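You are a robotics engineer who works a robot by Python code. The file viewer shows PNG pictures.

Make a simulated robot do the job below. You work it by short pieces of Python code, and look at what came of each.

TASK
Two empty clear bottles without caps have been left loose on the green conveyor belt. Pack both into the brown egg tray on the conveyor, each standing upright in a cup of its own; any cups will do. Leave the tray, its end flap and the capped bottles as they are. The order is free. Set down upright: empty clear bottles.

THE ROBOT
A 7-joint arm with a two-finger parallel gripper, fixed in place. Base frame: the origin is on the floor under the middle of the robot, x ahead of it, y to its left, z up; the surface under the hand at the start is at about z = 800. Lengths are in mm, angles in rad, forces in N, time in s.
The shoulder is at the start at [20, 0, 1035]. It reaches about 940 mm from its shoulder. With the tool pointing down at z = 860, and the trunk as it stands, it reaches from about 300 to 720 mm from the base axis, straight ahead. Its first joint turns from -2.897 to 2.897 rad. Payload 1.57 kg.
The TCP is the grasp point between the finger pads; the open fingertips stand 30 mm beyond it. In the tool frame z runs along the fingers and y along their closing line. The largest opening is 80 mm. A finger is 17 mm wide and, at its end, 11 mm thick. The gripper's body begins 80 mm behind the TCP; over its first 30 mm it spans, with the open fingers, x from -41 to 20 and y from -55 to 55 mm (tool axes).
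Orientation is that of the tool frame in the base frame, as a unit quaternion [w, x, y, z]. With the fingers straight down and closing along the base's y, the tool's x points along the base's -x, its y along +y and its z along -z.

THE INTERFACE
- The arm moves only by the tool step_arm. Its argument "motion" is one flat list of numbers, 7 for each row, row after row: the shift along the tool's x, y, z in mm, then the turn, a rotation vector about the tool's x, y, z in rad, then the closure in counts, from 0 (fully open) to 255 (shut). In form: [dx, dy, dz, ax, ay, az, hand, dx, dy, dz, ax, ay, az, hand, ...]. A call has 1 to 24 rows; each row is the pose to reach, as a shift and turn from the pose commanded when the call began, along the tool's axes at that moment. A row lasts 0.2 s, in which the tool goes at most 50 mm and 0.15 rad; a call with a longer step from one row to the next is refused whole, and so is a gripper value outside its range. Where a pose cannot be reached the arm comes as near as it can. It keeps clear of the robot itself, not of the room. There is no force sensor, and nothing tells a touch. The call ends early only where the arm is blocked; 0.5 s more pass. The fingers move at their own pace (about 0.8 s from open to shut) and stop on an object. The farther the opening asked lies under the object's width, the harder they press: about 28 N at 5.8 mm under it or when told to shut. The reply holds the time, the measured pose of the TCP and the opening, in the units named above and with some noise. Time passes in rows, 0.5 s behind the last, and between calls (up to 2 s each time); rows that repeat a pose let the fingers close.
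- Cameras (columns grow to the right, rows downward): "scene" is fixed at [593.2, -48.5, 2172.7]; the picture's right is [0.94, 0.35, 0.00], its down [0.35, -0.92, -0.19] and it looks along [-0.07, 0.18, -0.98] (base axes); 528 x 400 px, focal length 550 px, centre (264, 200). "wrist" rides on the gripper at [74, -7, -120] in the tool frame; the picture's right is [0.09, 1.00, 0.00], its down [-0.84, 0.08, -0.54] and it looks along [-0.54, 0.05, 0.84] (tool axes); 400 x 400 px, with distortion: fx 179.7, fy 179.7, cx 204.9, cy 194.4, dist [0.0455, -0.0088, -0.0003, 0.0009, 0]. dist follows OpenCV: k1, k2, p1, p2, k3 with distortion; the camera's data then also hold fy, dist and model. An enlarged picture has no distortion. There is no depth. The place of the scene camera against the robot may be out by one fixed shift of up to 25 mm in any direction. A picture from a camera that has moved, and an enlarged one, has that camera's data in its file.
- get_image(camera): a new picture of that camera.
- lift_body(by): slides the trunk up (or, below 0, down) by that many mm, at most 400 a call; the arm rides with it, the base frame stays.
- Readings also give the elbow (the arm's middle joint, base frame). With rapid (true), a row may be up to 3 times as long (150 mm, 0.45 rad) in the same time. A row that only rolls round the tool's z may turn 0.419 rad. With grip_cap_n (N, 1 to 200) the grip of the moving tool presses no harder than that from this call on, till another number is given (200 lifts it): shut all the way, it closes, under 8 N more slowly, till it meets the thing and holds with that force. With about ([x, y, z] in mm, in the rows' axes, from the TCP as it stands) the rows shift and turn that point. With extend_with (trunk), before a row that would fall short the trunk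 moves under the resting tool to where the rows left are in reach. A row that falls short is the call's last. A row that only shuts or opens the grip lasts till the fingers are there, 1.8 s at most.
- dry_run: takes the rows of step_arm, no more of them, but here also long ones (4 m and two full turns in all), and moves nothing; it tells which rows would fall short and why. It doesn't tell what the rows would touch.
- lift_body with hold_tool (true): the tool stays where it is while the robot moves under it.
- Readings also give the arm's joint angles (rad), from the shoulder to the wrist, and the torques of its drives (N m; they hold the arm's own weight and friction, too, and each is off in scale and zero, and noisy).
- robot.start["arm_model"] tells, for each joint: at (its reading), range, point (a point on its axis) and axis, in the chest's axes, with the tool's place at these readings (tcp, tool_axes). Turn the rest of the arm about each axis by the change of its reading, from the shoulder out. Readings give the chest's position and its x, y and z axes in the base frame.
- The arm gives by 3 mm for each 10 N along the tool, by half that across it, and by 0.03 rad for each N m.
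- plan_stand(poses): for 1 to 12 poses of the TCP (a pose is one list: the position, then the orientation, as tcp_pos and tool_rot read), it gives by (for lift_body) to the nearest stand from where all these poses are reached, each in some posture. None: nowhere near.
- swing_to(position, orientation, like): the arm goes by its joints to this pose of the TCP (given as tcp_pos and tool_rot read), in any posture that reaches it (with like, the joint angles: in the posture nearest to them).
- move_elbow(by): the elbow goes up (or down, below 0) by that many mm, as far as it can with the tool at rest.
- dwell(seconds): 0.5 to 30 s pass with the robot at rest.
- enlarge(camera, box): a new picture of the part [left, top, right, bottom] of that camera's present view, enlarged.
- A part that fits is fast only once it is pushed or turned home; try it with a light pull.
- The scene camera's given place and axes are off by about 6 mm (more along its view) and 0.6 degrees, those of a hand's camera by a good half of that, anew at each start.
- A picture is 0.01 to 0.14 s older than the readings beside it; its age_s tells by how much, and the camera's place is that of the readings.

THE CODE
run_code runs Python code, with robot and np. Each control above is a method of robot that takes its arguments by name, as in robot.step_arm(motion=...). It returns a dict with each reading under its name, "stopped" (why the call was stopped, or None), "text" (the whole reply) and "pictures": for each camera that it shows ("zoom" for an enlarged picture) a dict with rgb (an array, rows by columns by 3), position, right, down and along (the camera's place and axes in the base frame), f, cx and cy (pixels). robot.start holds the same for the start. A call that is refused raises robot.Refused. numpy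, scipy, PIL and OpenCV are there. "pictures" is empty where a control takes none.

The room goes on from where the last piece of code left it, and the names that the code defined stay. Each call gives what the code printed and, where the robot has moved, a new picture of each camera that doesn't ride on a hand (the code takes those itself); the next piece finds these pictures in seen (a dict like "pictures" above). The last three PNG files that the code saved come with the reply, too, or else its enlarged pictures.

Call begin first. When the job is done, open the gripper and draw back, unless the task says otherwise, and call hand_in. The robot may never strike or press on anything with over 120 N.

Request:
begin()

```text
The code runs in /workdir/runs/start0.
clock: 0.0
tcp_pos: [483.6, 84.4, 1109.9]
tool_rot: [0.0, 0.001, 1.0, 0.0]
width: 80.2
joint angles: [-0.188, 0.246, -0.012, 1.543, 0.003, 1.353, 0.176]
joint torques: [0.34, -13.63, -0.29, -7.59, 0.14, 0.03, -0.03]
elbow: [142.9, 24.4, 1372.3]
trunk travel left (down, up): [-50.0, 65.0]
chest position: [-0.1, -0.2, 1034.8]
chest axes: [[1.0, 0.0, 0.0], [0.0, 1.0, 0.0], [0.0, 0.0, 1.0]]
at 0 s; pictures: scene
```

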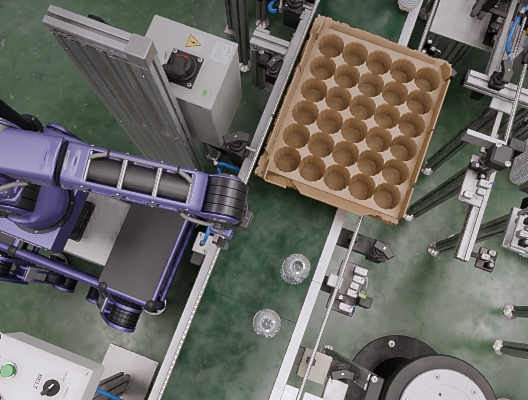

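```python
from PIL import Image
import json
print({k:v for k,v in robot.start.items() if k not in('pictures',)})
def save(p,name,scale=1):
    im=Image.fromarray(p['rgb'])
    if scale!=1: im=im.resize((int(im.width*scale),int(im.height*scale)),Image.LANCZOS)
    im.save(name)
def info(p): return {k:v for k,v in p.items() if k!='rgb'}
r=robot.get_image(camera='scene'); S0=r['pictures']['scene']; print(info(S0)); save(S0,'s.png',2)
r=robot.get_image(camera='wrist'); W=r['pictures']['wrist']; print(info(W)); save(W,'w.png',2)
r=robot.enlarge(camera='scene',box=[220,230,350,360]); Z=r['pictures']['zoom']; print(info(Z),Z['rgb'].shape); save(Z,'z.png')
```

```text
{'stopped': None, 'text': 'clock: 0.0\ntcp_pos: [483.6, 84.4, 1109.9]\ntool_rot: [0.0, 0.001, 1.0, 0.0]\nwidth: 80.2\njoint angles: [-0.188, 0.246, -0.012, 1.543, 0.003, 1.353, 0.176]\njoint torques: [0.34, -13.63, -0.29, -7.59, 0.14, 0.03, -0.03]\nelbow: [142.9, 24.4, 1372.3]\ntrunk travel left (down, up): [-50.0, 65.0]\nchest position: [-0.1, -0.2, 1034.8]\nchest axes: [[1.0, 0.0, 0.0], [0.0, 1.0, 0.0], [0.0, 0.0, 1.0]]', 'clock': 0.0, 'tcp_pos': [483.6, 84.4, 1109.9], 'tool_rot': [0.0, 0.001, 1.0, 0.0], 'width': 80.2, 'joint angles': [-0.188, 0.246, -0.012, 1.543, 0.003, 1.353, 0.176], 'joint torques': [0.34, -13.63, -0.29, -7.59, 0.14, 0.03, -0.03], 'elbow': [142.9, 24.4, 1372.3], 'trunk travel left (down, up)': [-50.0, 65.0], 'chest position': [-0.1, -0.2, 1034.8], 'chest axes': [[1.0, 0.0, 0.0], [0.0, 1.0, 0.0], [0.0, 0.0, 1.0]], 'arm_model': {'at': [-0.18937, 0.24557, -0.01239, 1.5427, 0.00297, 1.35333, 0.17663], 'range': [[-2.86234, 2.86234], [-1.46608, 2.05949], [-2.56563, 2.56563], [0.03491, 2.56563], [-2.86234, 2.86234], [-2.00713, 2.00713], [-3.00197, 3.00197]], 'point': [[20.0, 0.0, -150.0], [20.0, 0.0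, 0.0], [45.8, 4.9, 104.8], [140.4, 22.6, 340.4], [255.6, 43.3, 351.4], [484.4, 84.2, 300.1], [484.4, 84.2, 230.1]], 'axis': [[0.0, 0.0, -1.0], [-0.1882, 0.9821, 0.0], [0.2388, 0.0458, 0.97], [-0.1764, 0.9843, -0.003], [0.9612, 0.1716, -0.2158], [-0.1758, 0.9844, 0.0], [0.0, 0.0, -1.0]], 'slides': [False, False, False, False, False, False, False], 'tcp': [484.4, 84.2, 75.1], 'tool_axes': [[-1.0, 0.0, 0.0], [0.0, 1.0, 0.0], [0.0, 0.0, -1.0]]}}
{'position': array([ 593.2,  -48.5, 2172.7]), 'right': array([0.9355, 0.3533, 0.    ]), 'down': array([ 0.3465, -0.9176, -0.1949]), 'along': array([-0.0689,  0.1823, -0.9808]), 'f': 549.5, 'cx': 264.0, 'cy': 200.0, 'age_s': 0.107}
{'position': array([ 410.2,   77.3, 1229.6]), 'right': array([-9.160e-02,  9.957e-01,  7.000e-04]), 'down': array([0.837 , 0.0767, 0.5418]), 'along': array([ 0.5394,  0.0502, -0.8405]), 'f': 179.7, 'cx': 204.9, 'cy': 194.4, 'fy': 179.7, 'dist': array([ 0.0455, -0.0088, -0.0003,  0.0009,  0.    ]), 'model': 'radial', 'age_s': 0.13}
{'position': array([ 593.2,  -48.5, 2172.7]), 'right': array([0.9355, 0.3533, 0.    ]), 'down': array([ 0.3465, -0.9176, -0.1949]), 'along': array([-0.0689,  0.1823, -0.9808]), 'f': 1690.8, 'cx': 199.4, 'cy': -92.3, 'age_s': 0.107} (400, 528, 3)
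at 0 s; pictures: s.png, w.png, z.png
```

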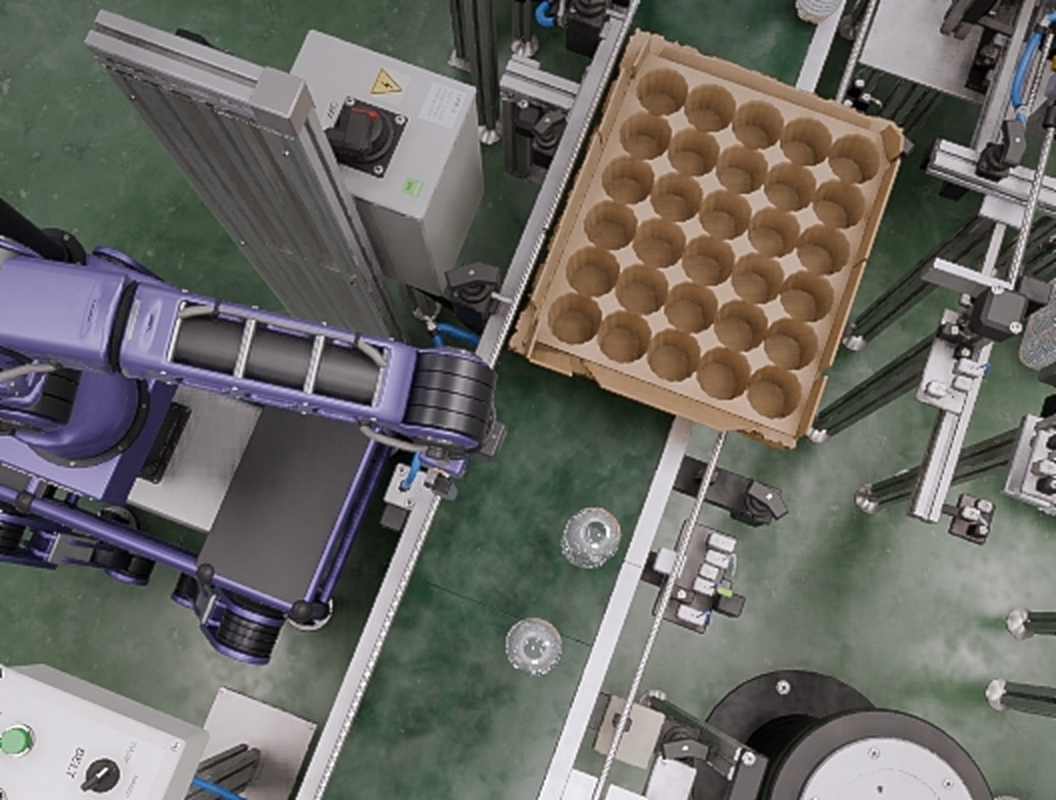

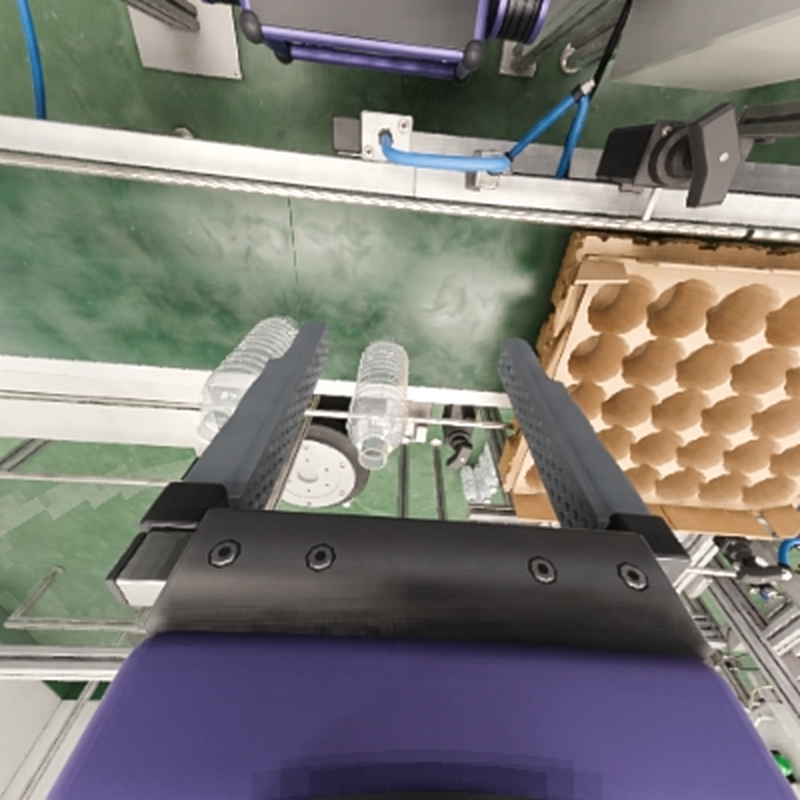

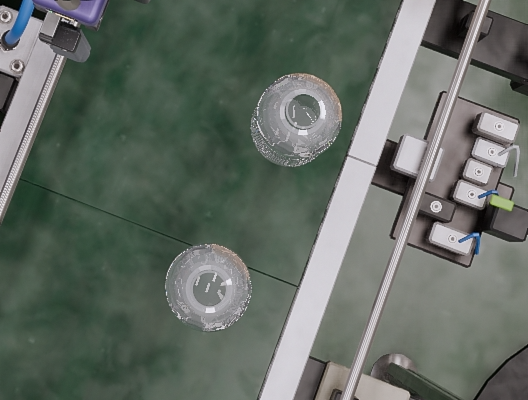

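```python
r=robot.enlarge(camera='scene',box=[240,5,470,230]); ZT=r['pictures']['zoom']; print(info(ZT),ZT['rgb'].shape); save(ZT,'zt.png',2)
r=robot.enlarge(camera='wrist',box=[90,140,230,260]); ZW=r['pictures']['zoom']; print(info(ZW),ZW['rgb'].shape); save(ZW,'zw.png',2)
r=robot.enlarge(camera='scene',box=[235,245,335,345]); Z=r['pictures']['zoom']; print(info(Z),Z['rgb'].shape); save(Z,'z.png',2)
```

```text
{'position': array([ 593.2,  -48.5, 2172.7]), 'right': array([0.9355, 0.3533, 0.    ]), 'down': array([ 0.3465, -0.9176, -0.1949]), 'along': array([-0.0689,  0.1823, -0.9808]), 'f': 976.9, 'cx': 102.2, 'cy': 346.7, 'age_s': 0.107} (400, 528, 3)
{'position': array([ 410.2,   77.3, 1229.6]), 'right': array([-9.160e-02,  9.957e-01,  7.000e-04]), 'down': array([0.837 , 0.0767, 0.5418]), 'along': array([ 0.5394,  0.0502, -0.8405]), 'f': 519.8, 'cx': 327.5, 'cy': 183.9, 'age_s': 0.13} (400, 400, 3)
{'position': array([ 593.2,  -48.5, 2172.7]), 'right': array([0.9355, 0.3533, 0.    ]), 'down': array([ 0.3465, -0.9176, -0.1949]), 'along': array([-0.0689,  0.1823, -0.9808]), 'f': 2198.0, 'cx': 180.0, 'cy': -180.0, 'age_s': 0.107} (400, 528, 3)
at 0 s; pictures: zt.png, zw.png, z.png
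```

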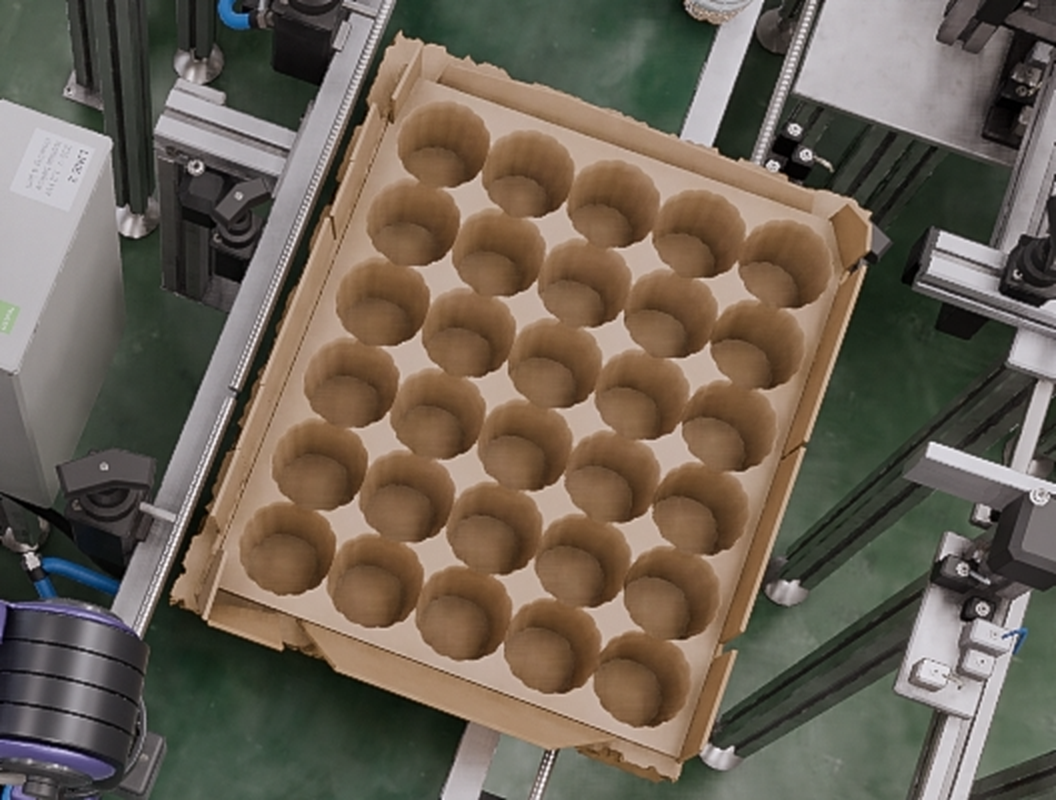

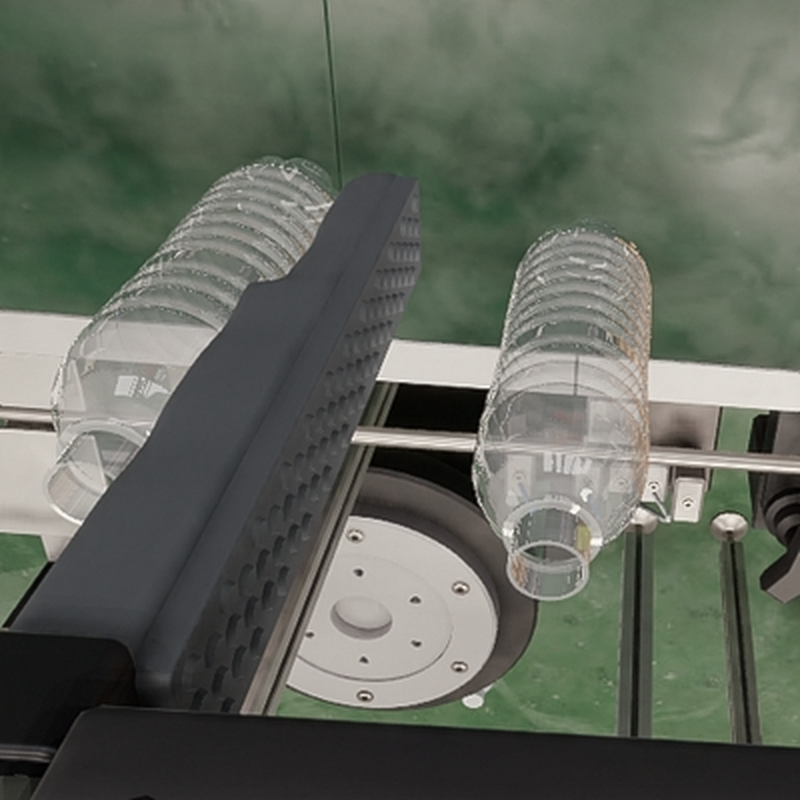

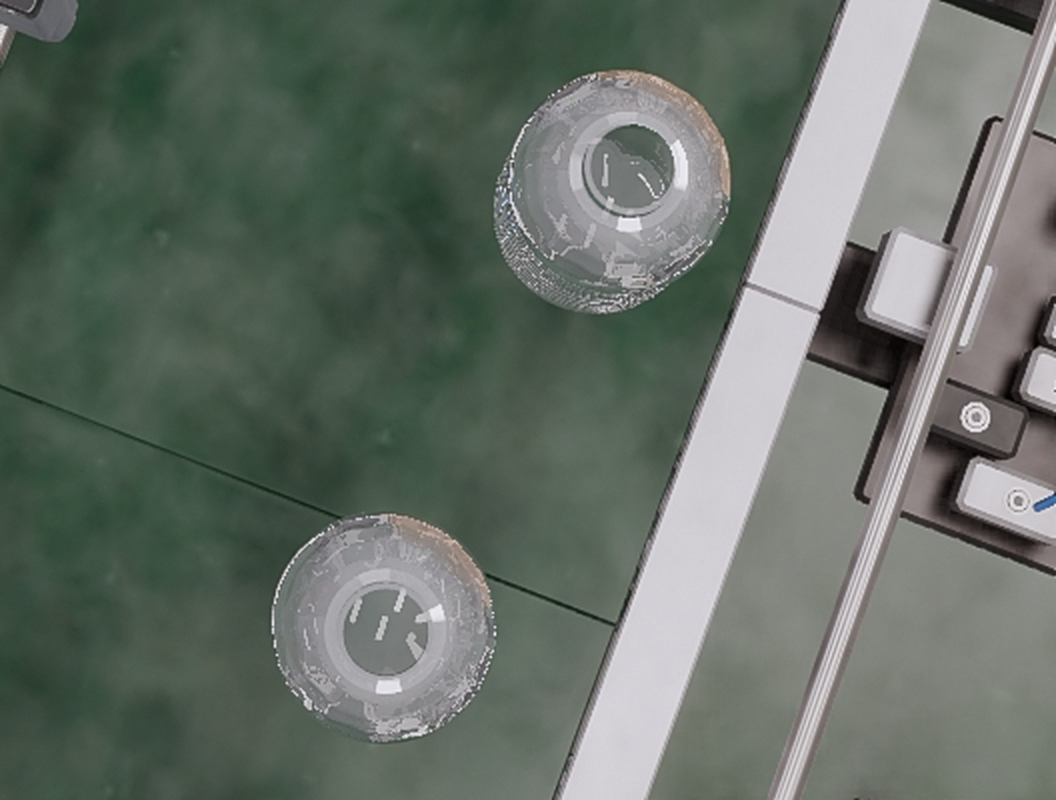

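```python
import cv2
from scipy.spatial.transform import Rotation as Rot
def ray(p,u,v):
    x=(u-p['cx'])/p['f']; y=(v-p['cy'])/p.get('fy',p['f'])
    if 'dist' in p and p['dist'] is not None:
        K=np.array([[p['f'],0,p['cx']],[0,p.get('fy',p['f']),p['cy']],[0,0,1]])
        x,y=cv2.undistortPoints(np.array([[[u,v]]],float),K,np.array(p['dist']))[0,0]
    d=np.array(p['right'])*x+np.array(p['down'])*y+np.array(p['along'])
    return np.array(p['position'],float),d/np.linalg.norm(d)
def onz(p,u,v,z):
    o,d=ray(p,u,v); return o+d*(z-o[2])/d[2]
def tri(rs):
    A=np.zeros((3,3));b=np.zeros(3)
    for o,d in rs:
        M=np.eye(3)-np.outer(d,d);A+=M;b+=M@o
    X=np.linalg.solve(A,b)
    return X,[float(np.linalg.norm(np.cross(X-o,d))) for o,d in rs]
def proj(p,X):
    X=np.atleast_2d(X)-np.array(p['position'])
    c=np.stack([X@np.array(p['right']),X@np.array(p['down']),X@np.array(p['along'])],1)
    x=c[:,0]/c[:,2];y=c[:,1]/c[:,2]
    if 'dist' in p and p['dist'] is not None:
        k1,k2,p1,p2,k3=p['dist'];r2=x*x+y*y;g=1+k1*r2+k2*r2**2+k3*r2**3
        x,y=x*g+2*p1*x*y+p2*(r2+2*x*x),y*g+p1*(r2+2*y*y)+2*p2*x*y
    return np.stack([x*p['f']+p['cx'],y*p.get('fy',p['f'])+p['cy']],1)
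np.set_printoptions(precision=2,suppress=True)
print('A',tri([ray(Z,315,84),ray(ZW,274,286)]))
print('B',tri([ray(Z,193,315.5),ray(ZW,42,242)]))
print('A base',onz(ZW,292,140,800), onz(Z,298,105,800))
# cup 0,0 (nearest corner), cup (0,1)...
print('cup00',tri([ray(ZT,144,274),ray(W,310,152)]))
print('cup10',tri([ray(ZT,188,290),ray(W,298,179)]))
print('cup01',tri([ray(ZT,160,232),ray(W,340,154)]))
for z in (850,870):
  for uv in [(144,274),(188,290),(232,306),(321,339),(160,232),(222,72),(393,132)]:
    print(z,uv,onz(ZT,*uv,z))
print(robot.plan_stand(poses=[[600,50,1000,0,0,1,0],[560,-100,1000,0,0,1,0],[560,300,1100,0,0,1,0]]))
```

```text
A (array([ 628.72,   63.28, 1004.  ]), [2.644276767547649, 2.644276767547642])
B (array([612.17, -71.36, 996.64]), [3.5653461400339124, 3.5653461400338298])
A base [640.42  65.53 800.  ] [629.02  63.77 800.  ]
cup00 (array([520.66, 310.51, 860.32]), [2.440426533317314, 2.4404265333171686])
cup10 (array([585.31, 310.57, 859.43]), [2.4117688812422475, 2.411768881242207])
cup01 (array([520.86, 377.13, 855.68]), [2.8258002736442656, 2.825800273644337])
850 (144, 274) [518.38 315.21 850.  ]
850 (188, 290) [583.86 315.21 850.  ]
850 (232, 306) [648.9  315.22 850.  ]
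850 (321, 339) [779.46 314.38 850.  ]
850 (160, 232) [518.31 380.85 850.  ]
850 (222, 72) [519.48 642.35 850.  ]
850 (393, 132) [781.35 641.27 850.  ]
870 (144, 274) [519.51 309.71 870.  ]
870 (188, 290) [584.   309.71 870.  ]
870 (232, 306) [648.06 309.72 870.  ]
870 (321, 339) [776.64 308.9  870.  ]
870 (160, 232) [519.45 374.36 870.  ]
870 (222, 72) [520.59 631.91 870.  ]
870 (393, 132) [778.51 630.84 870.  ]
{'stopped': None, 'text': 'by: None', 'by': None, 'pictures': {}}
at 0 s; pictures: scene
```

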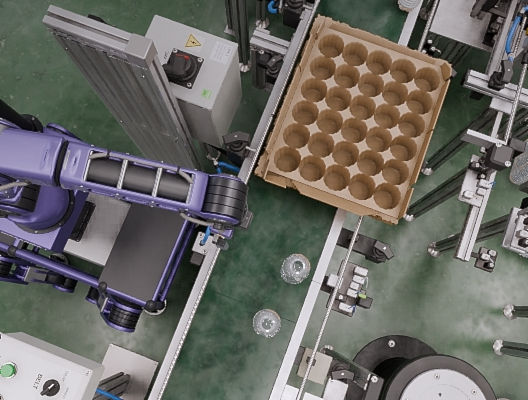

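```python
for P in [[629,63,1000],[629,63,1060],[629,63,1100],[612,-71,1100],[520,310,1000],[520,310,1100],[520,310,1050],[585,310,1000],[585,310,1060],[520,440,1000],[520,440,1060],[520,375,1060]]:
    print(P,robot.plan_stand(poses=[P+[0,0,1,0]])['text'])
print(onz(W,260,30,0),onz(W,287,30,0))
r=robot.enlarge(camera='scene',box=[30,0,260,200]); save(r['pictures']['zoom'],'z1.png',2); ZC=r['pictures']['zoom']
r=robot.enlarge(camera='wrist',box=[230,0,400,130]); save(r['pictures']['zoom'],'z2.png',2); ZC2=r['pictures']['zoom']
r=robot.enlarge(camera='scene',box=[260,110,350,200]); save(r['pictures']['zoom'],'z3.png',2); ZC3=r['pictures']['zoom']
```

```text
[629, 63, 1000] by: 0.0
[629, 63, 1060] by: 0.0
[629, 63, 1100] by: 0.0
[612, -71, 1100] by: 0.0
[520, 310, 1000] by: 0.0
[520, 310, 1100] by: 0.0
[520, 310, 1050] by: 0.0
[585, 310, 1000] by: 0.0
[585, 310, 1060] by: None
[520, 440, 1000] by: None
[520, 440, 1060] by: None
[520, 375, 1060] by: 0.0
[197.69 335.3    0.  ] [187.3  469.45   0.  ]
at 0 s; pictures: scene, z1.png, z2.png, z3.png
```

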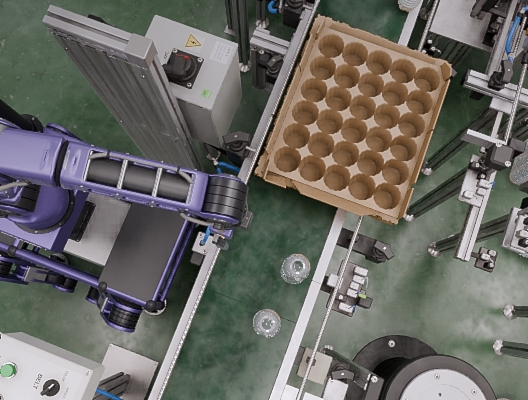

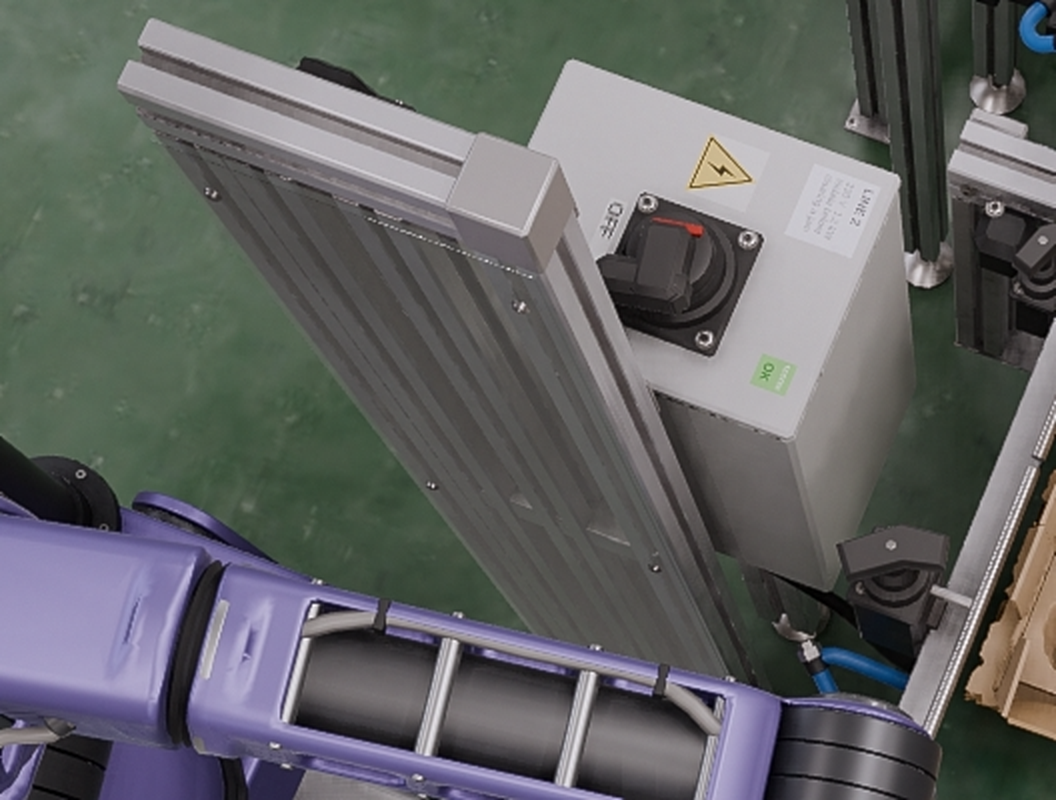

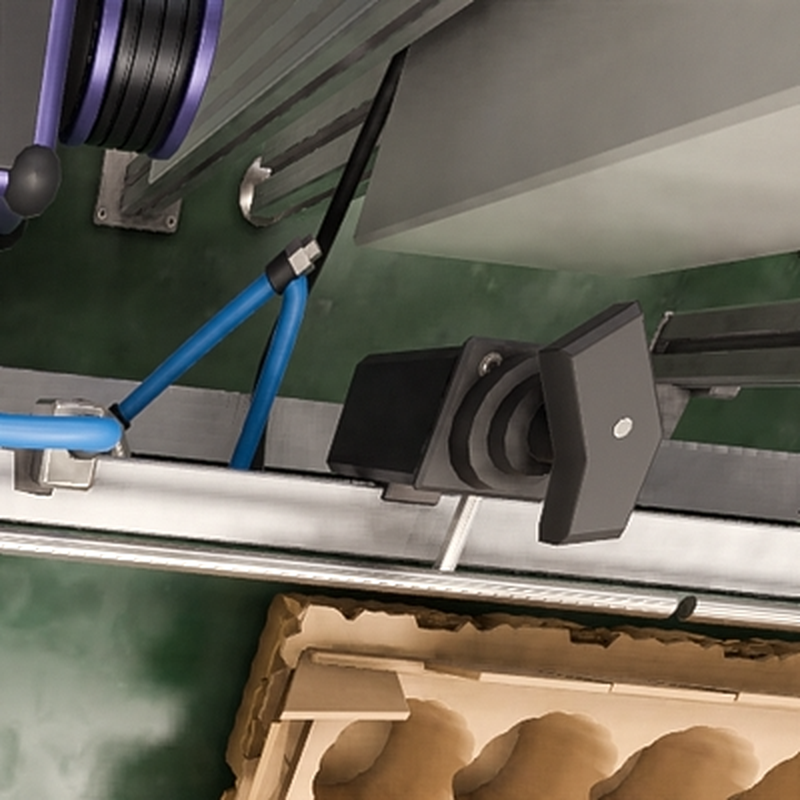

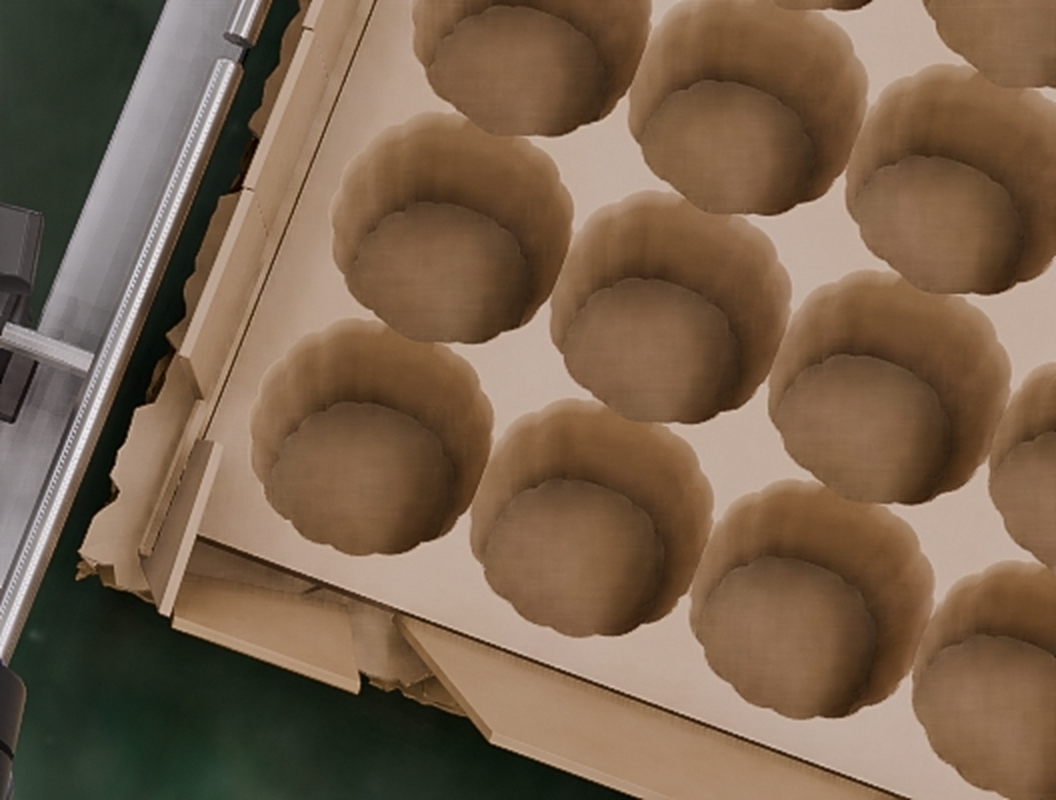

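```python
def q2R(q): return Rot.from_quat([q[1],q[2],q[3],q[0]])
def R2q(R):
    q=R.as_quat(); return [float(q[3]),float(q[0]),float(q[1]),float(q[2])]
R_DOWN=q2R([0,0,1,0])
def ori(yaw=0,tilt=0):
    # yaw about base z (deg); tilt>0 points the fingers outward
    return Rot.from_euler('z',yaw,degrees=True)*Rot.from_euler('y',-tilt,degrees=True)*R_DOWN
ST={'p':np.array(robot.start['tcp_pos'],float),'R':q2R(robot.start['tool_rot']),'g':0}
LAST={'r':robot.start}
def rows_to(p,R,g,step=30,astep=0.1,hold=0,ease=True):
    dp=ST['R'].inv().apply(np.array(p,float)-ST['p']); dr=(ST['R'].inv()*R).as_rotvec()
    n=max(1,int(np.ceil(max(np.linalg.norm(dp)/step,np.linalg.norm(dr)/astep))))
    if ease and n>=2:
        n=min(24-hold,int(np.ceil(n*1.55)))
        s=[0.5-0.5*np.cos(np.pi*(i+1)/n) for i in range(n)]
    else: s=[(i+1)/n for i in range(n)]
    s+= [1.0]*hold
    m=[]
    for a in s: m+=[float(x) for x in dp*a]+[float(x) for x in dr*a]+[int(g)]
    return m
def show(r):
    R=q2R(r['tool_rot'])
    print('t',r['clock'],'tcp',r['tcp_pos'],'err',np.array(r['tcp_pos'])-ST['p'],'rot err',np.round((R*ST['R'].inv()).as_rotvec()*1000,1),'w',r['width'],'elbow',r['elbow'],'chest z',r['chest position'][2],'stopped',r['stopped'])
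def go(p,R=None,g=None,step=30,astep=0.1,hold=0,ease=True,**kw):
    R=ST['R'] if R is None else R; g=ST['g'] if g is None else g
    m=rows_to(p,R,g,step,astep,hold,ease)
    r=robot.step_arm(motion=m,**kw)
    ST.update(p=np.array(p,float),R=R,g=g); LAST['r']=r; show(r)
    if r['stopped']: print(r['text'])
    return r
def dry(p,R=None):
    R=ST['R'] if R is None else R
    print(robot.dry_run(motion=rows_to(p,R,ST['g']))['text'])
VIEWS=[]
def wview(box=None):
    r=robot.get_image(camera='wrist') if box is None else robot.enlarge(camera='wrist',box=[int(b) for b in box])
    p=dict(r['pictures']['wrist' if box is None else 'zoom'])
    p['tp']=np.array(LAST['r']['tcp_pos'],float); p['tR']=q2R(LAST['r']['tool_rot'])
    VIEWS.append(p); return p
dry([560,63,1100],ori(0))
go([560,63,1100],ori(0),hold=1)
print(LAST['r']['text'])
W1=wview(); save(W1,'w.png',2)
c=proj(W1,[629,63,920])[0]; print(c)
Z1=wview([c[0]-55,c[1]-55,c[0]+55,c[1]+55]); save(Z1,'z.png',2)
r=robot.get_image(camera='wrist'); print(r.keys(), r['text'])
```

```text
every row is in reach
t 1.4 tcp [560.5, 63.0, 1099.4] err [ 0.5  0.  -0.6] rot err [ 0.  2. -2.] w 80.2 elbow [213.7, 26.0, 1340.0] chest z 1034.8 stopped None
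clock: 1.4
tcp_pos: [560.5, 63.0, 1099.4]
tool_rot: [-0.001, 0.001, 1.0, 0.0]
width: 80.2
joint angles: [-0.134, 0.466, -0.028, 1.253, 0.014, 1.426, 0.106]
joint torques: [0.0, -18.3, -0.19, -7.36, 0.01, -0.09, -0.03]
elbow: [213.7, 26.0, 1340.0]
joints allow a turn about the tool's z of: [3.142, -3.316]
trunk travel left (down, up): [-50.0, 65.0]
chest position: [-0.0, -0.2, 1034.8]
chest axes: [[1.0, 0.0, -0.0001], [0.0, 1.0, 0.0], [0.0001, 0.0, 1.0]]
[201.63 170.6 ]
dict_keys(['stopped', 'text', 'taken', 'pictures']) taken
at 1 s; pictures: scene, w.png, z.png
```

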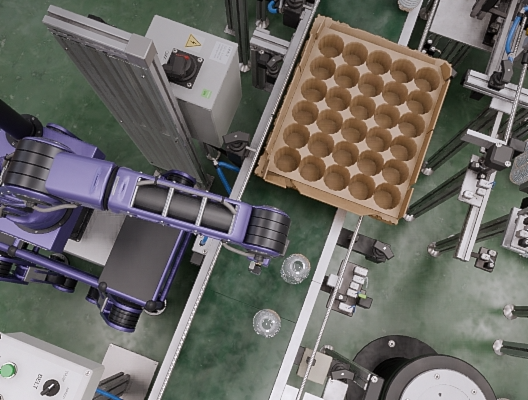

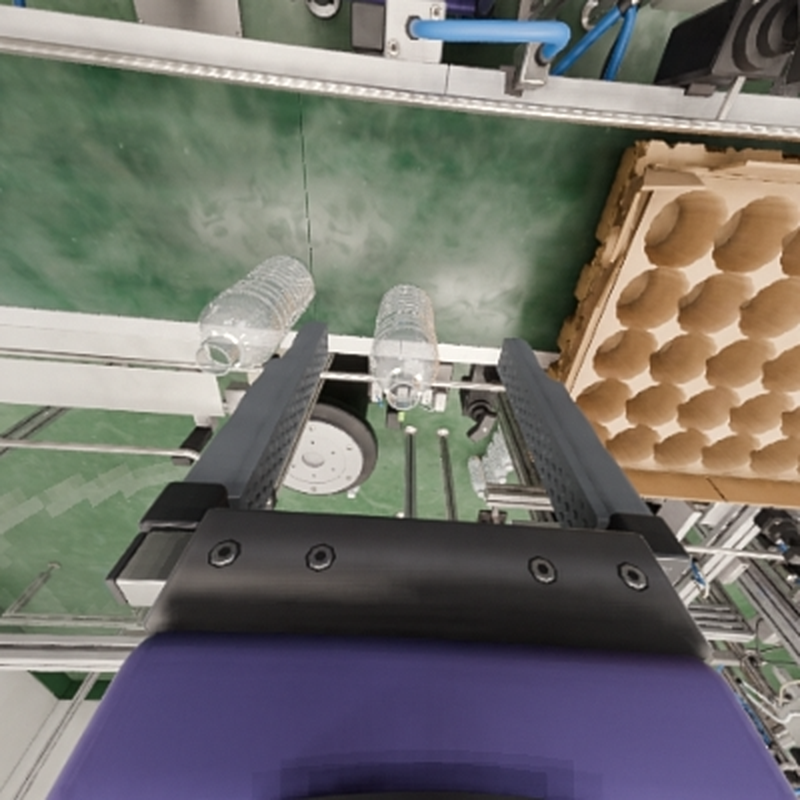

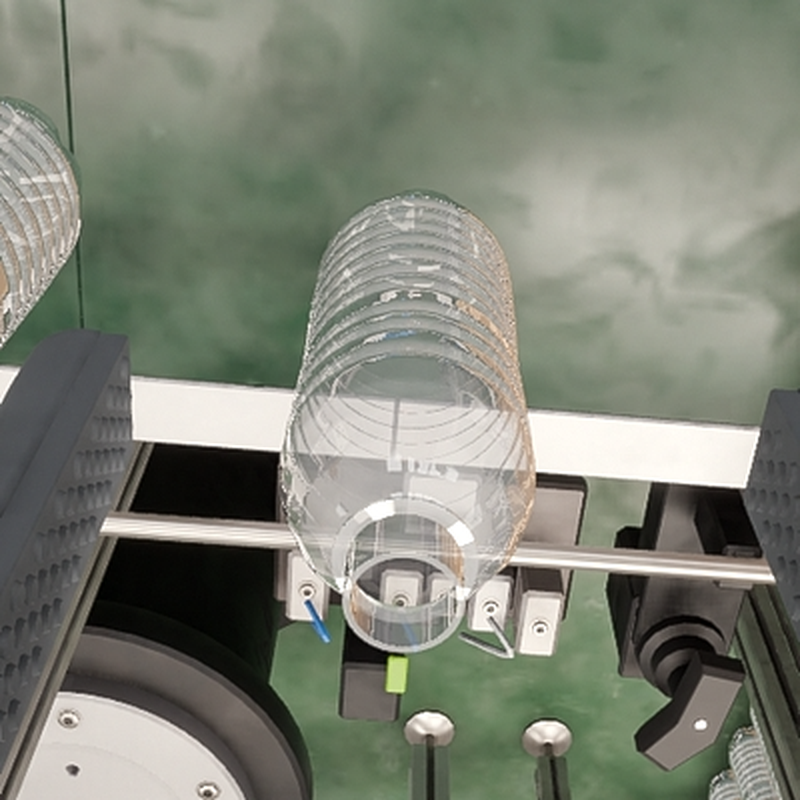

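```python
A0=np.array([629,63,1000.]); B0=np.array([612,-71,1000.])
def zoom_at(X,half=35):
    p=wview(); c=proj(p,X)[0]
    c=np.clip(c,half,400-half)
    return wview([c[0]-half,c[1]-half,c[0]+half,c[1]+half])
def mosaic(ps,name,cols=3,scale=1):
    ims=[p['rgb'] if isinstance(p,dict) else p for p in ps]
    while len(ims)%cols: ims.append(np.zeros_like(ims[0]))
    M=np.vstack([np.hstack(ims[i:i+cols]) for i in range(0,len(ims),cols)])
    save({'rgb':M},name,scale)
VA=[];VB=[]
VA.append(zoom_at(A0)); VB.append(zoom_at(B0))
go([640,50,1085],hold=1); VA.append(zoom_at(A0)); VB.append(zoom_at(B0))
go([630,-71,1085],hold=1); VA.append(zoom_at(A0)); VB.append(zoom_at(B0))
go([535,-71,1085],hold=1); VA.append(zoom_at(A0)); VB.append(zoom_at(B0))
mosaic(VA,'a.png',2,1.5); mosaic(VB,'b.png',2,1.5)
```

```text
t 3.0 tcp [638.8, 50.9, 1086.5] err [-1.2  0.9  1.5] rot err [ 0.  0. -2.] w 80.2 elbow [291.0, 25.6, 1275.3] chest z 1034.8 stopped None
t 4.9 tcp [630.0, -72.5, 1085.4] err [ 0.  -1.5  0.4] rot err [ 0.  0. -2.] w 80.2 elbow [279.6, -26.1, 1280.3] chest z 1034.8 stopped None
t 6.8 tcp [536.1, -71.6, 1084.4] err [ 1.1 -0.6 -0.6] rot err [ 0.  0. -2.] w 80.2 elbow [192.1, -21.5, 1354.1] chest z 1034.8 stopped None
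at 7 s; pictures: scene, a.png, b.png
```

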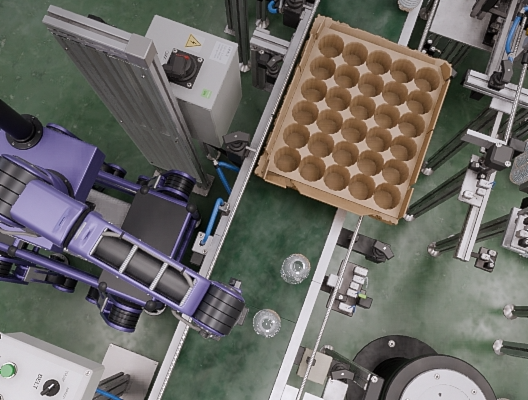

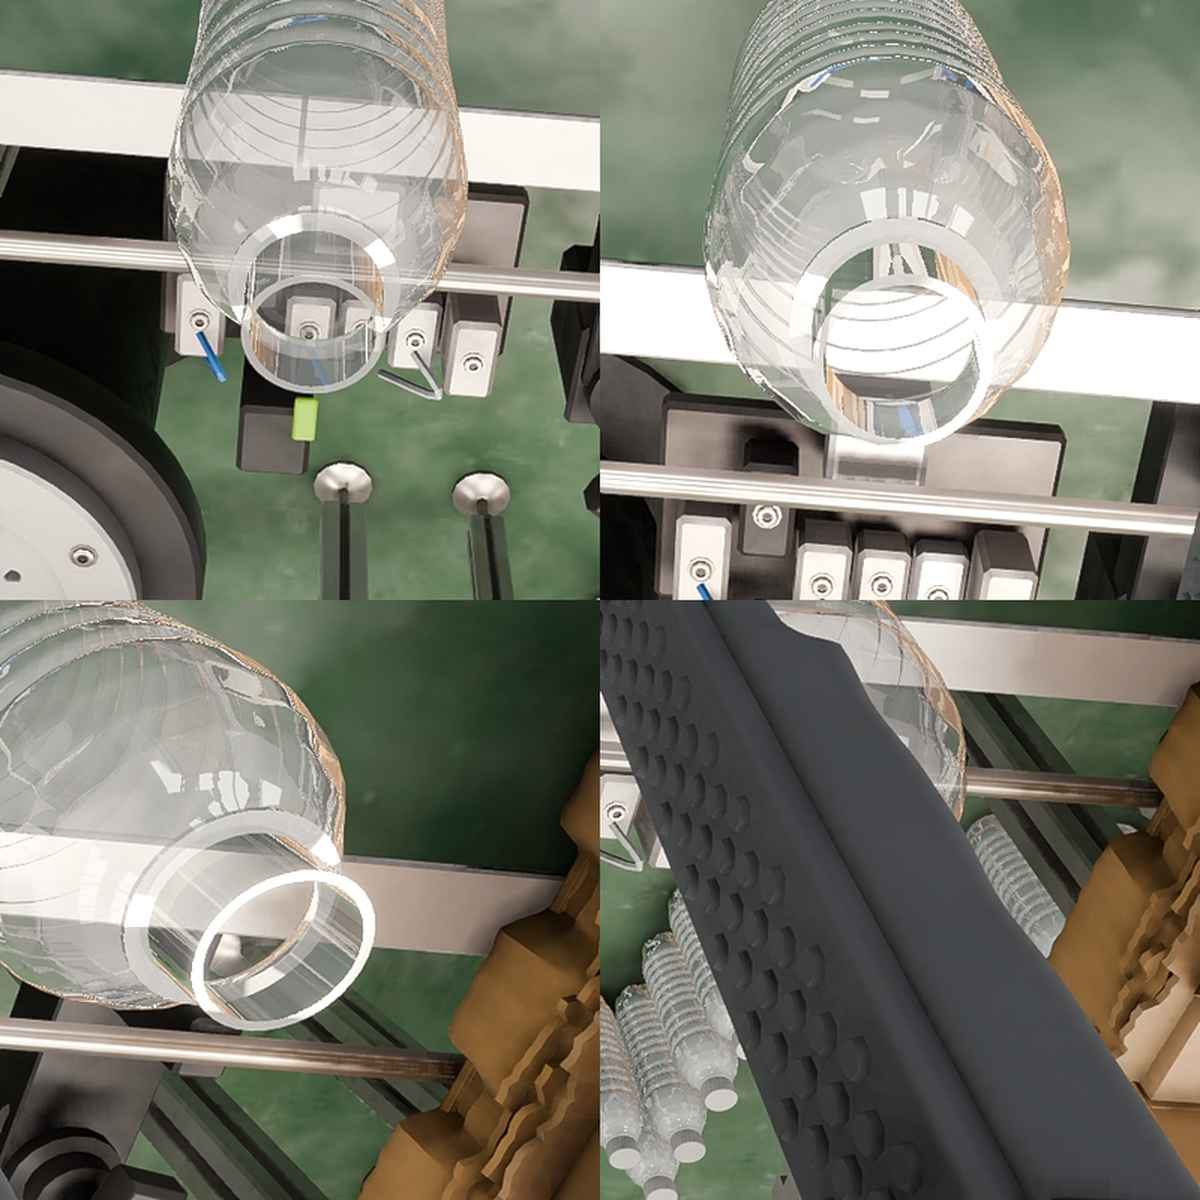

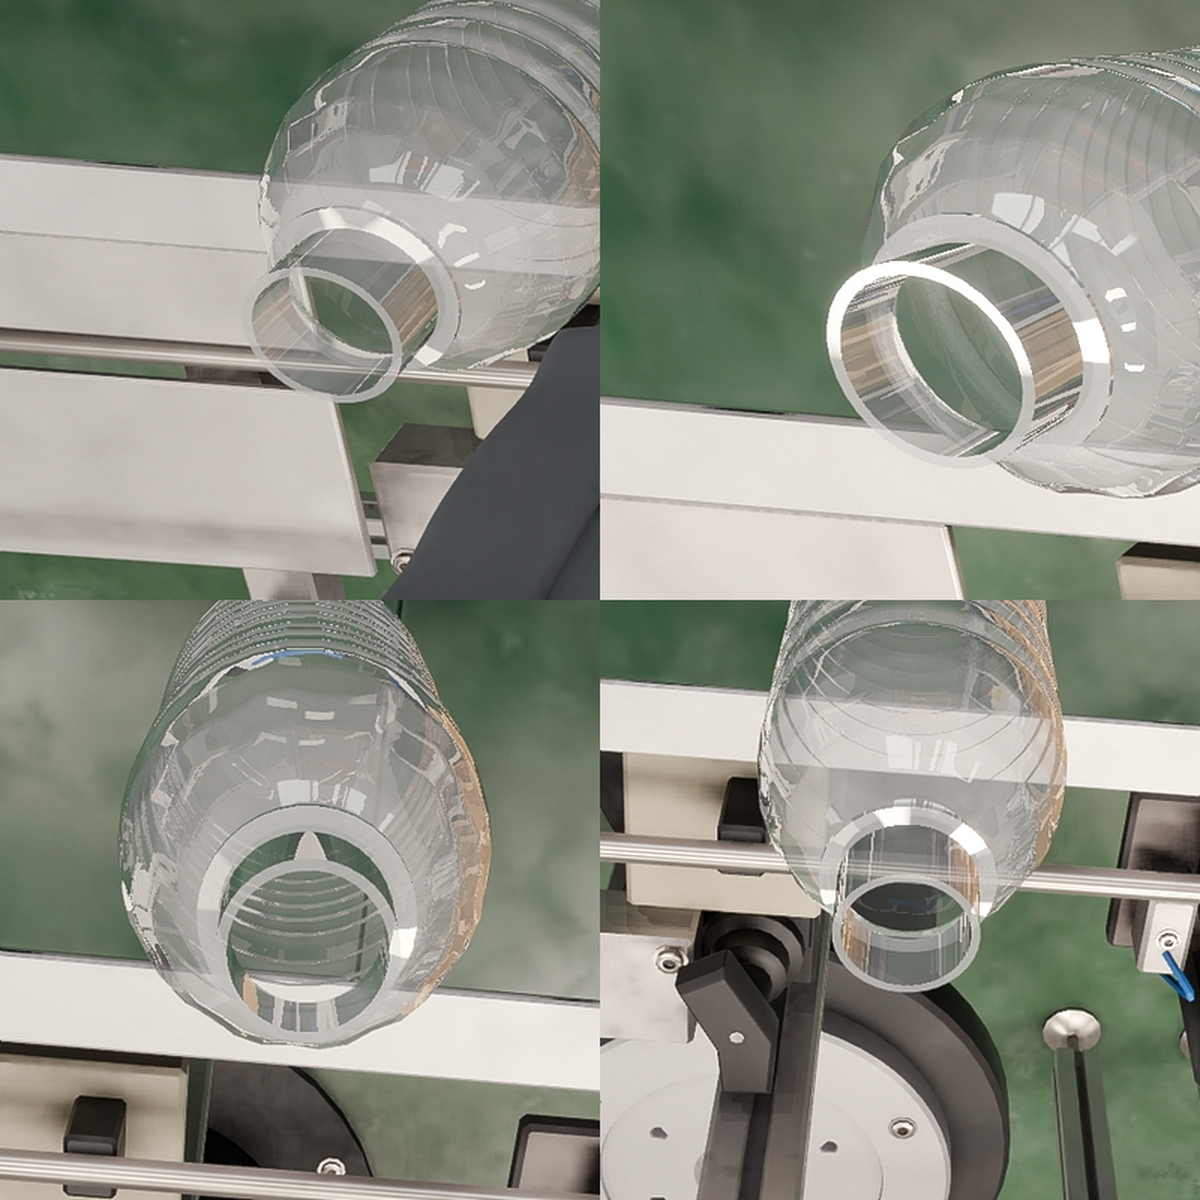

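```python
mA=[(313.5,334),(302.5,361.5),(283,350)]; mB=[(323,334.5),(331.5,364.5),(309,349.5),(306,333.5)]
rA=[ray(p,u/1.5,v/1.5) for p,(u,v) in zip(VA,mA)]+[ray(ZW,274,286)]
rB=[ray(p,u/1.5,v/1.5) for p,(u,v) in zip(VB,mB)]
A,e=tri(rA);print(A,np.round(e,2));B,e=tri(rB);print(B,np.round(e,2))
d=(A-VA[0]['position'])@VA[0]['along']; print('mouth dia',145/1.5/VA[0]['f']*d)
dry([470,-71,1020],ori(0,20))
go([470,-71,1020],ori(0,20),hold=1)
Wp=wview(); save(Wp,'w.png',2)
ZB=zoom_at([B[0],B[1],905],62); save(ZB,'z.png',2.5)
```

```text
[637.54  65.05 996.1 ] [0.55 0.66 0.74 0.54]
[619.26 -69.85 997.45] [0.19 0.73 0.67 0.34]
mouth dia 25.443145066018097
every row is in reach
t 8.6 tcp [470.7, -72.6, 1020.5] err [ 0.7 -1.6  0.5] rot err [ 2.  -0.6  0.3] w 80.2 elbow [86.2, -10.9, 1390.8] chest z 1034.8 stopped None
at 9 s; pictures: scene, w.png, z.png
```

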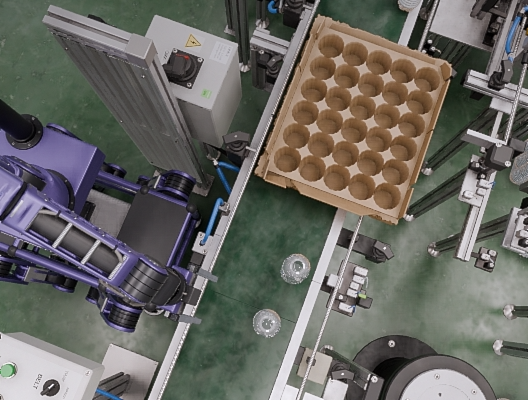

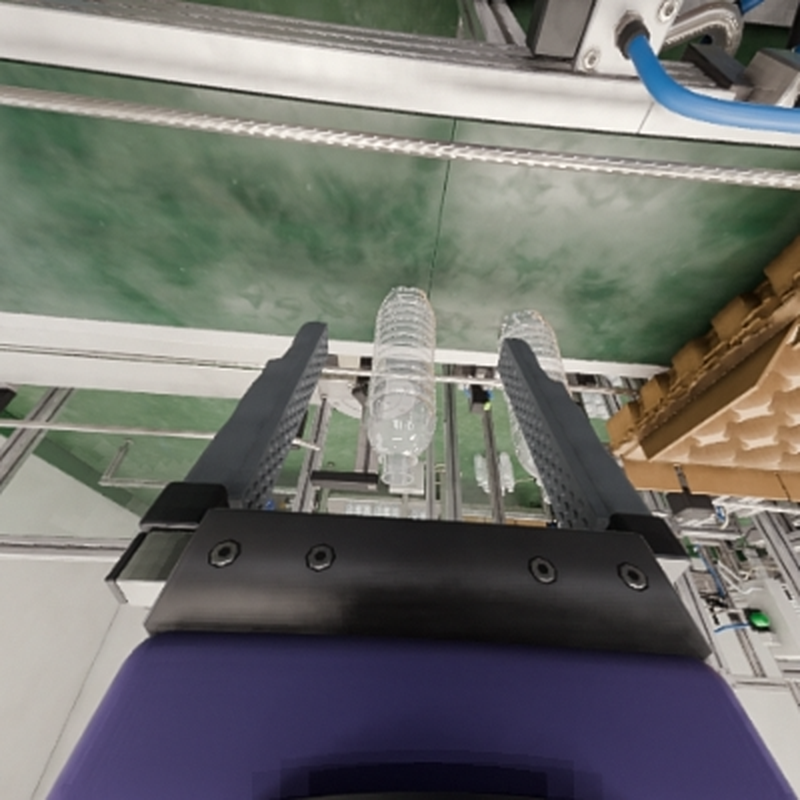

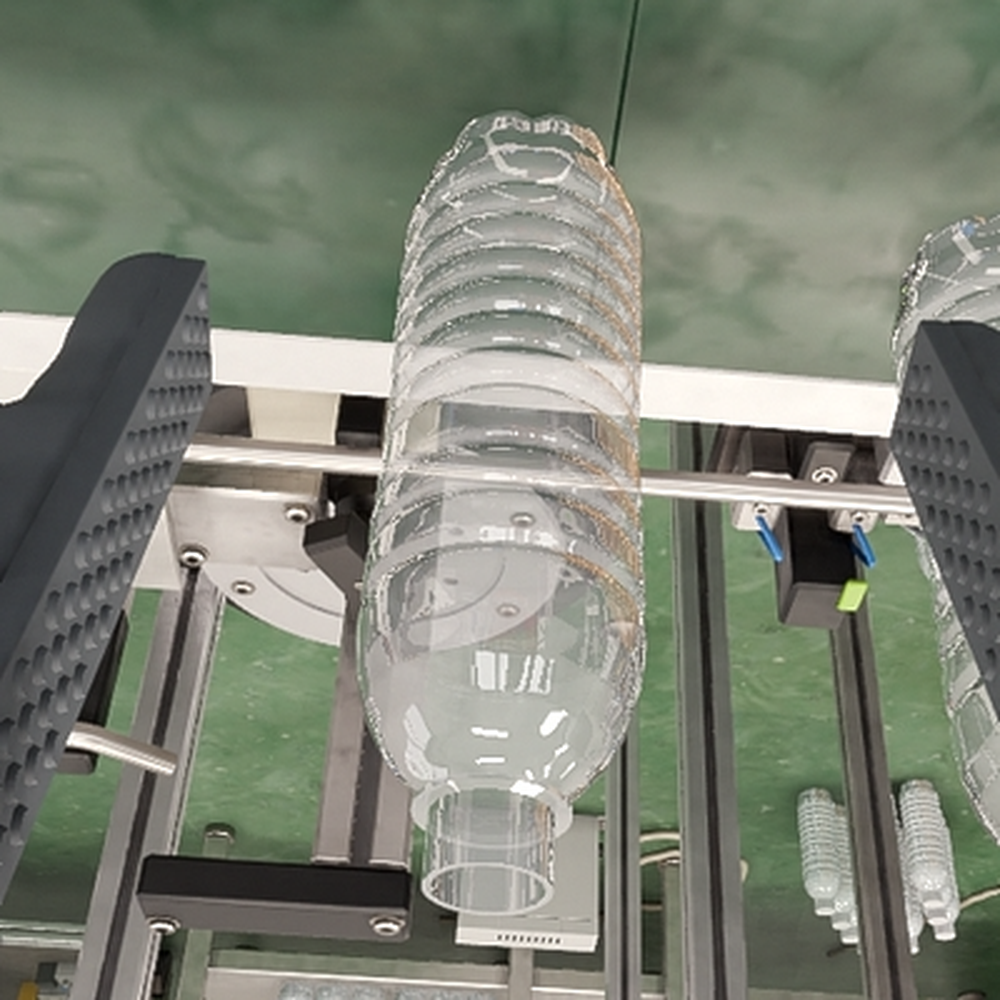

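```python
def axisdist(p,u,v,C):
    o,d=ray(p,u,v); dh=d[:2]; t=((C[:2]-o[:2])@dh)/(dh@dh); X=o+d*t
    return X[2], float(np.cross(np.append(dh/np.linalg.norm(dh),0),np.append(X[:2]-C[:2],0))[2])
for uv in [(470,122),(592,130),(445,160),(612,165),(412,215),(635,212),(398,290),(641,290),(386,400),(641,400),(376,500),(642,500),(360,600),(645,600),(360,660),(643,660),(375,740),(620,745),(410,790),(575,800),(422,886),(553,888)]:
    print(uv,np.round(axisdist(ZB,uv[0]/2.5,uv[1]/2.5,B),1))
rB.append(ray(ZB,487.5/2.5,887/2.5)); print(tri(rB))
go([480,-30,1100],ori(0,0))
dry([520,300,1080],ori(20,0))
go([520,290,1080],ori(20,0),hold=1)
Wt=wview(); save(Wt,'w.png',2)
T1=zoom_at([560,345,860],65); save(T1,'z.png',2.5)
```

```text
(470, 122) [770.7 -16.3]
(592, 130) [771.2  18.2]
(445, 160) [788.8 -22.1]
(612, 165) [787.   23.8]
(412, 215) [813.5 -29.1]
(635, 212) [807.3  29.9]
(398, 290) [842.  -30.3]
(641, 290) [837.   31.1]
(386, 400) [878.7 -29.9]
(641, 400) [874.3  30.6]
(376, 500) [908.5 -29.3]
(642, 500) [904.5  30.5]
(360, 600) [935.5 -30. ]
(645, 600) [931.7  30.8]
(360, 660) [950.1 -28.5]
(643, 660) [946.7  30.2]
(375, 740) [967.8 -23.7]
(620, 745) [966.3  25.3]
(410, 790) [977.7 -15.8]
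(575, 800) [978.1  16.5]
(422, 886) [997.2 -12. ]
(553, 888) [996.3  12.7]
(array([619.43, -69.87, 996.88]), [0.3133173785762784, 0.8361670608496805, 0.6644303391344638, 0.30846749744496693, 0.5606393306747582])
t 10.4 tcp [480.8, -29.5, 1099.5] err [ 0.8  0.5 -0.5] rot err [ 2. -4.  0.] w 80.2 elbow [132.7, -9.5, 1380.1] chest z 1034.8 stopped None
every row is in reach
t 14.2 tcp [520.4, 289.2, 1079.8] err [ 0.4 -0.8 -0.2] rot err [-2.3  1.6 -3.3] w 80.2 elbow [226.6, 97.3, 1317.1] chest z 1034.8 stopped None
at 14 s; pictures: scene, w.png, z.png
```

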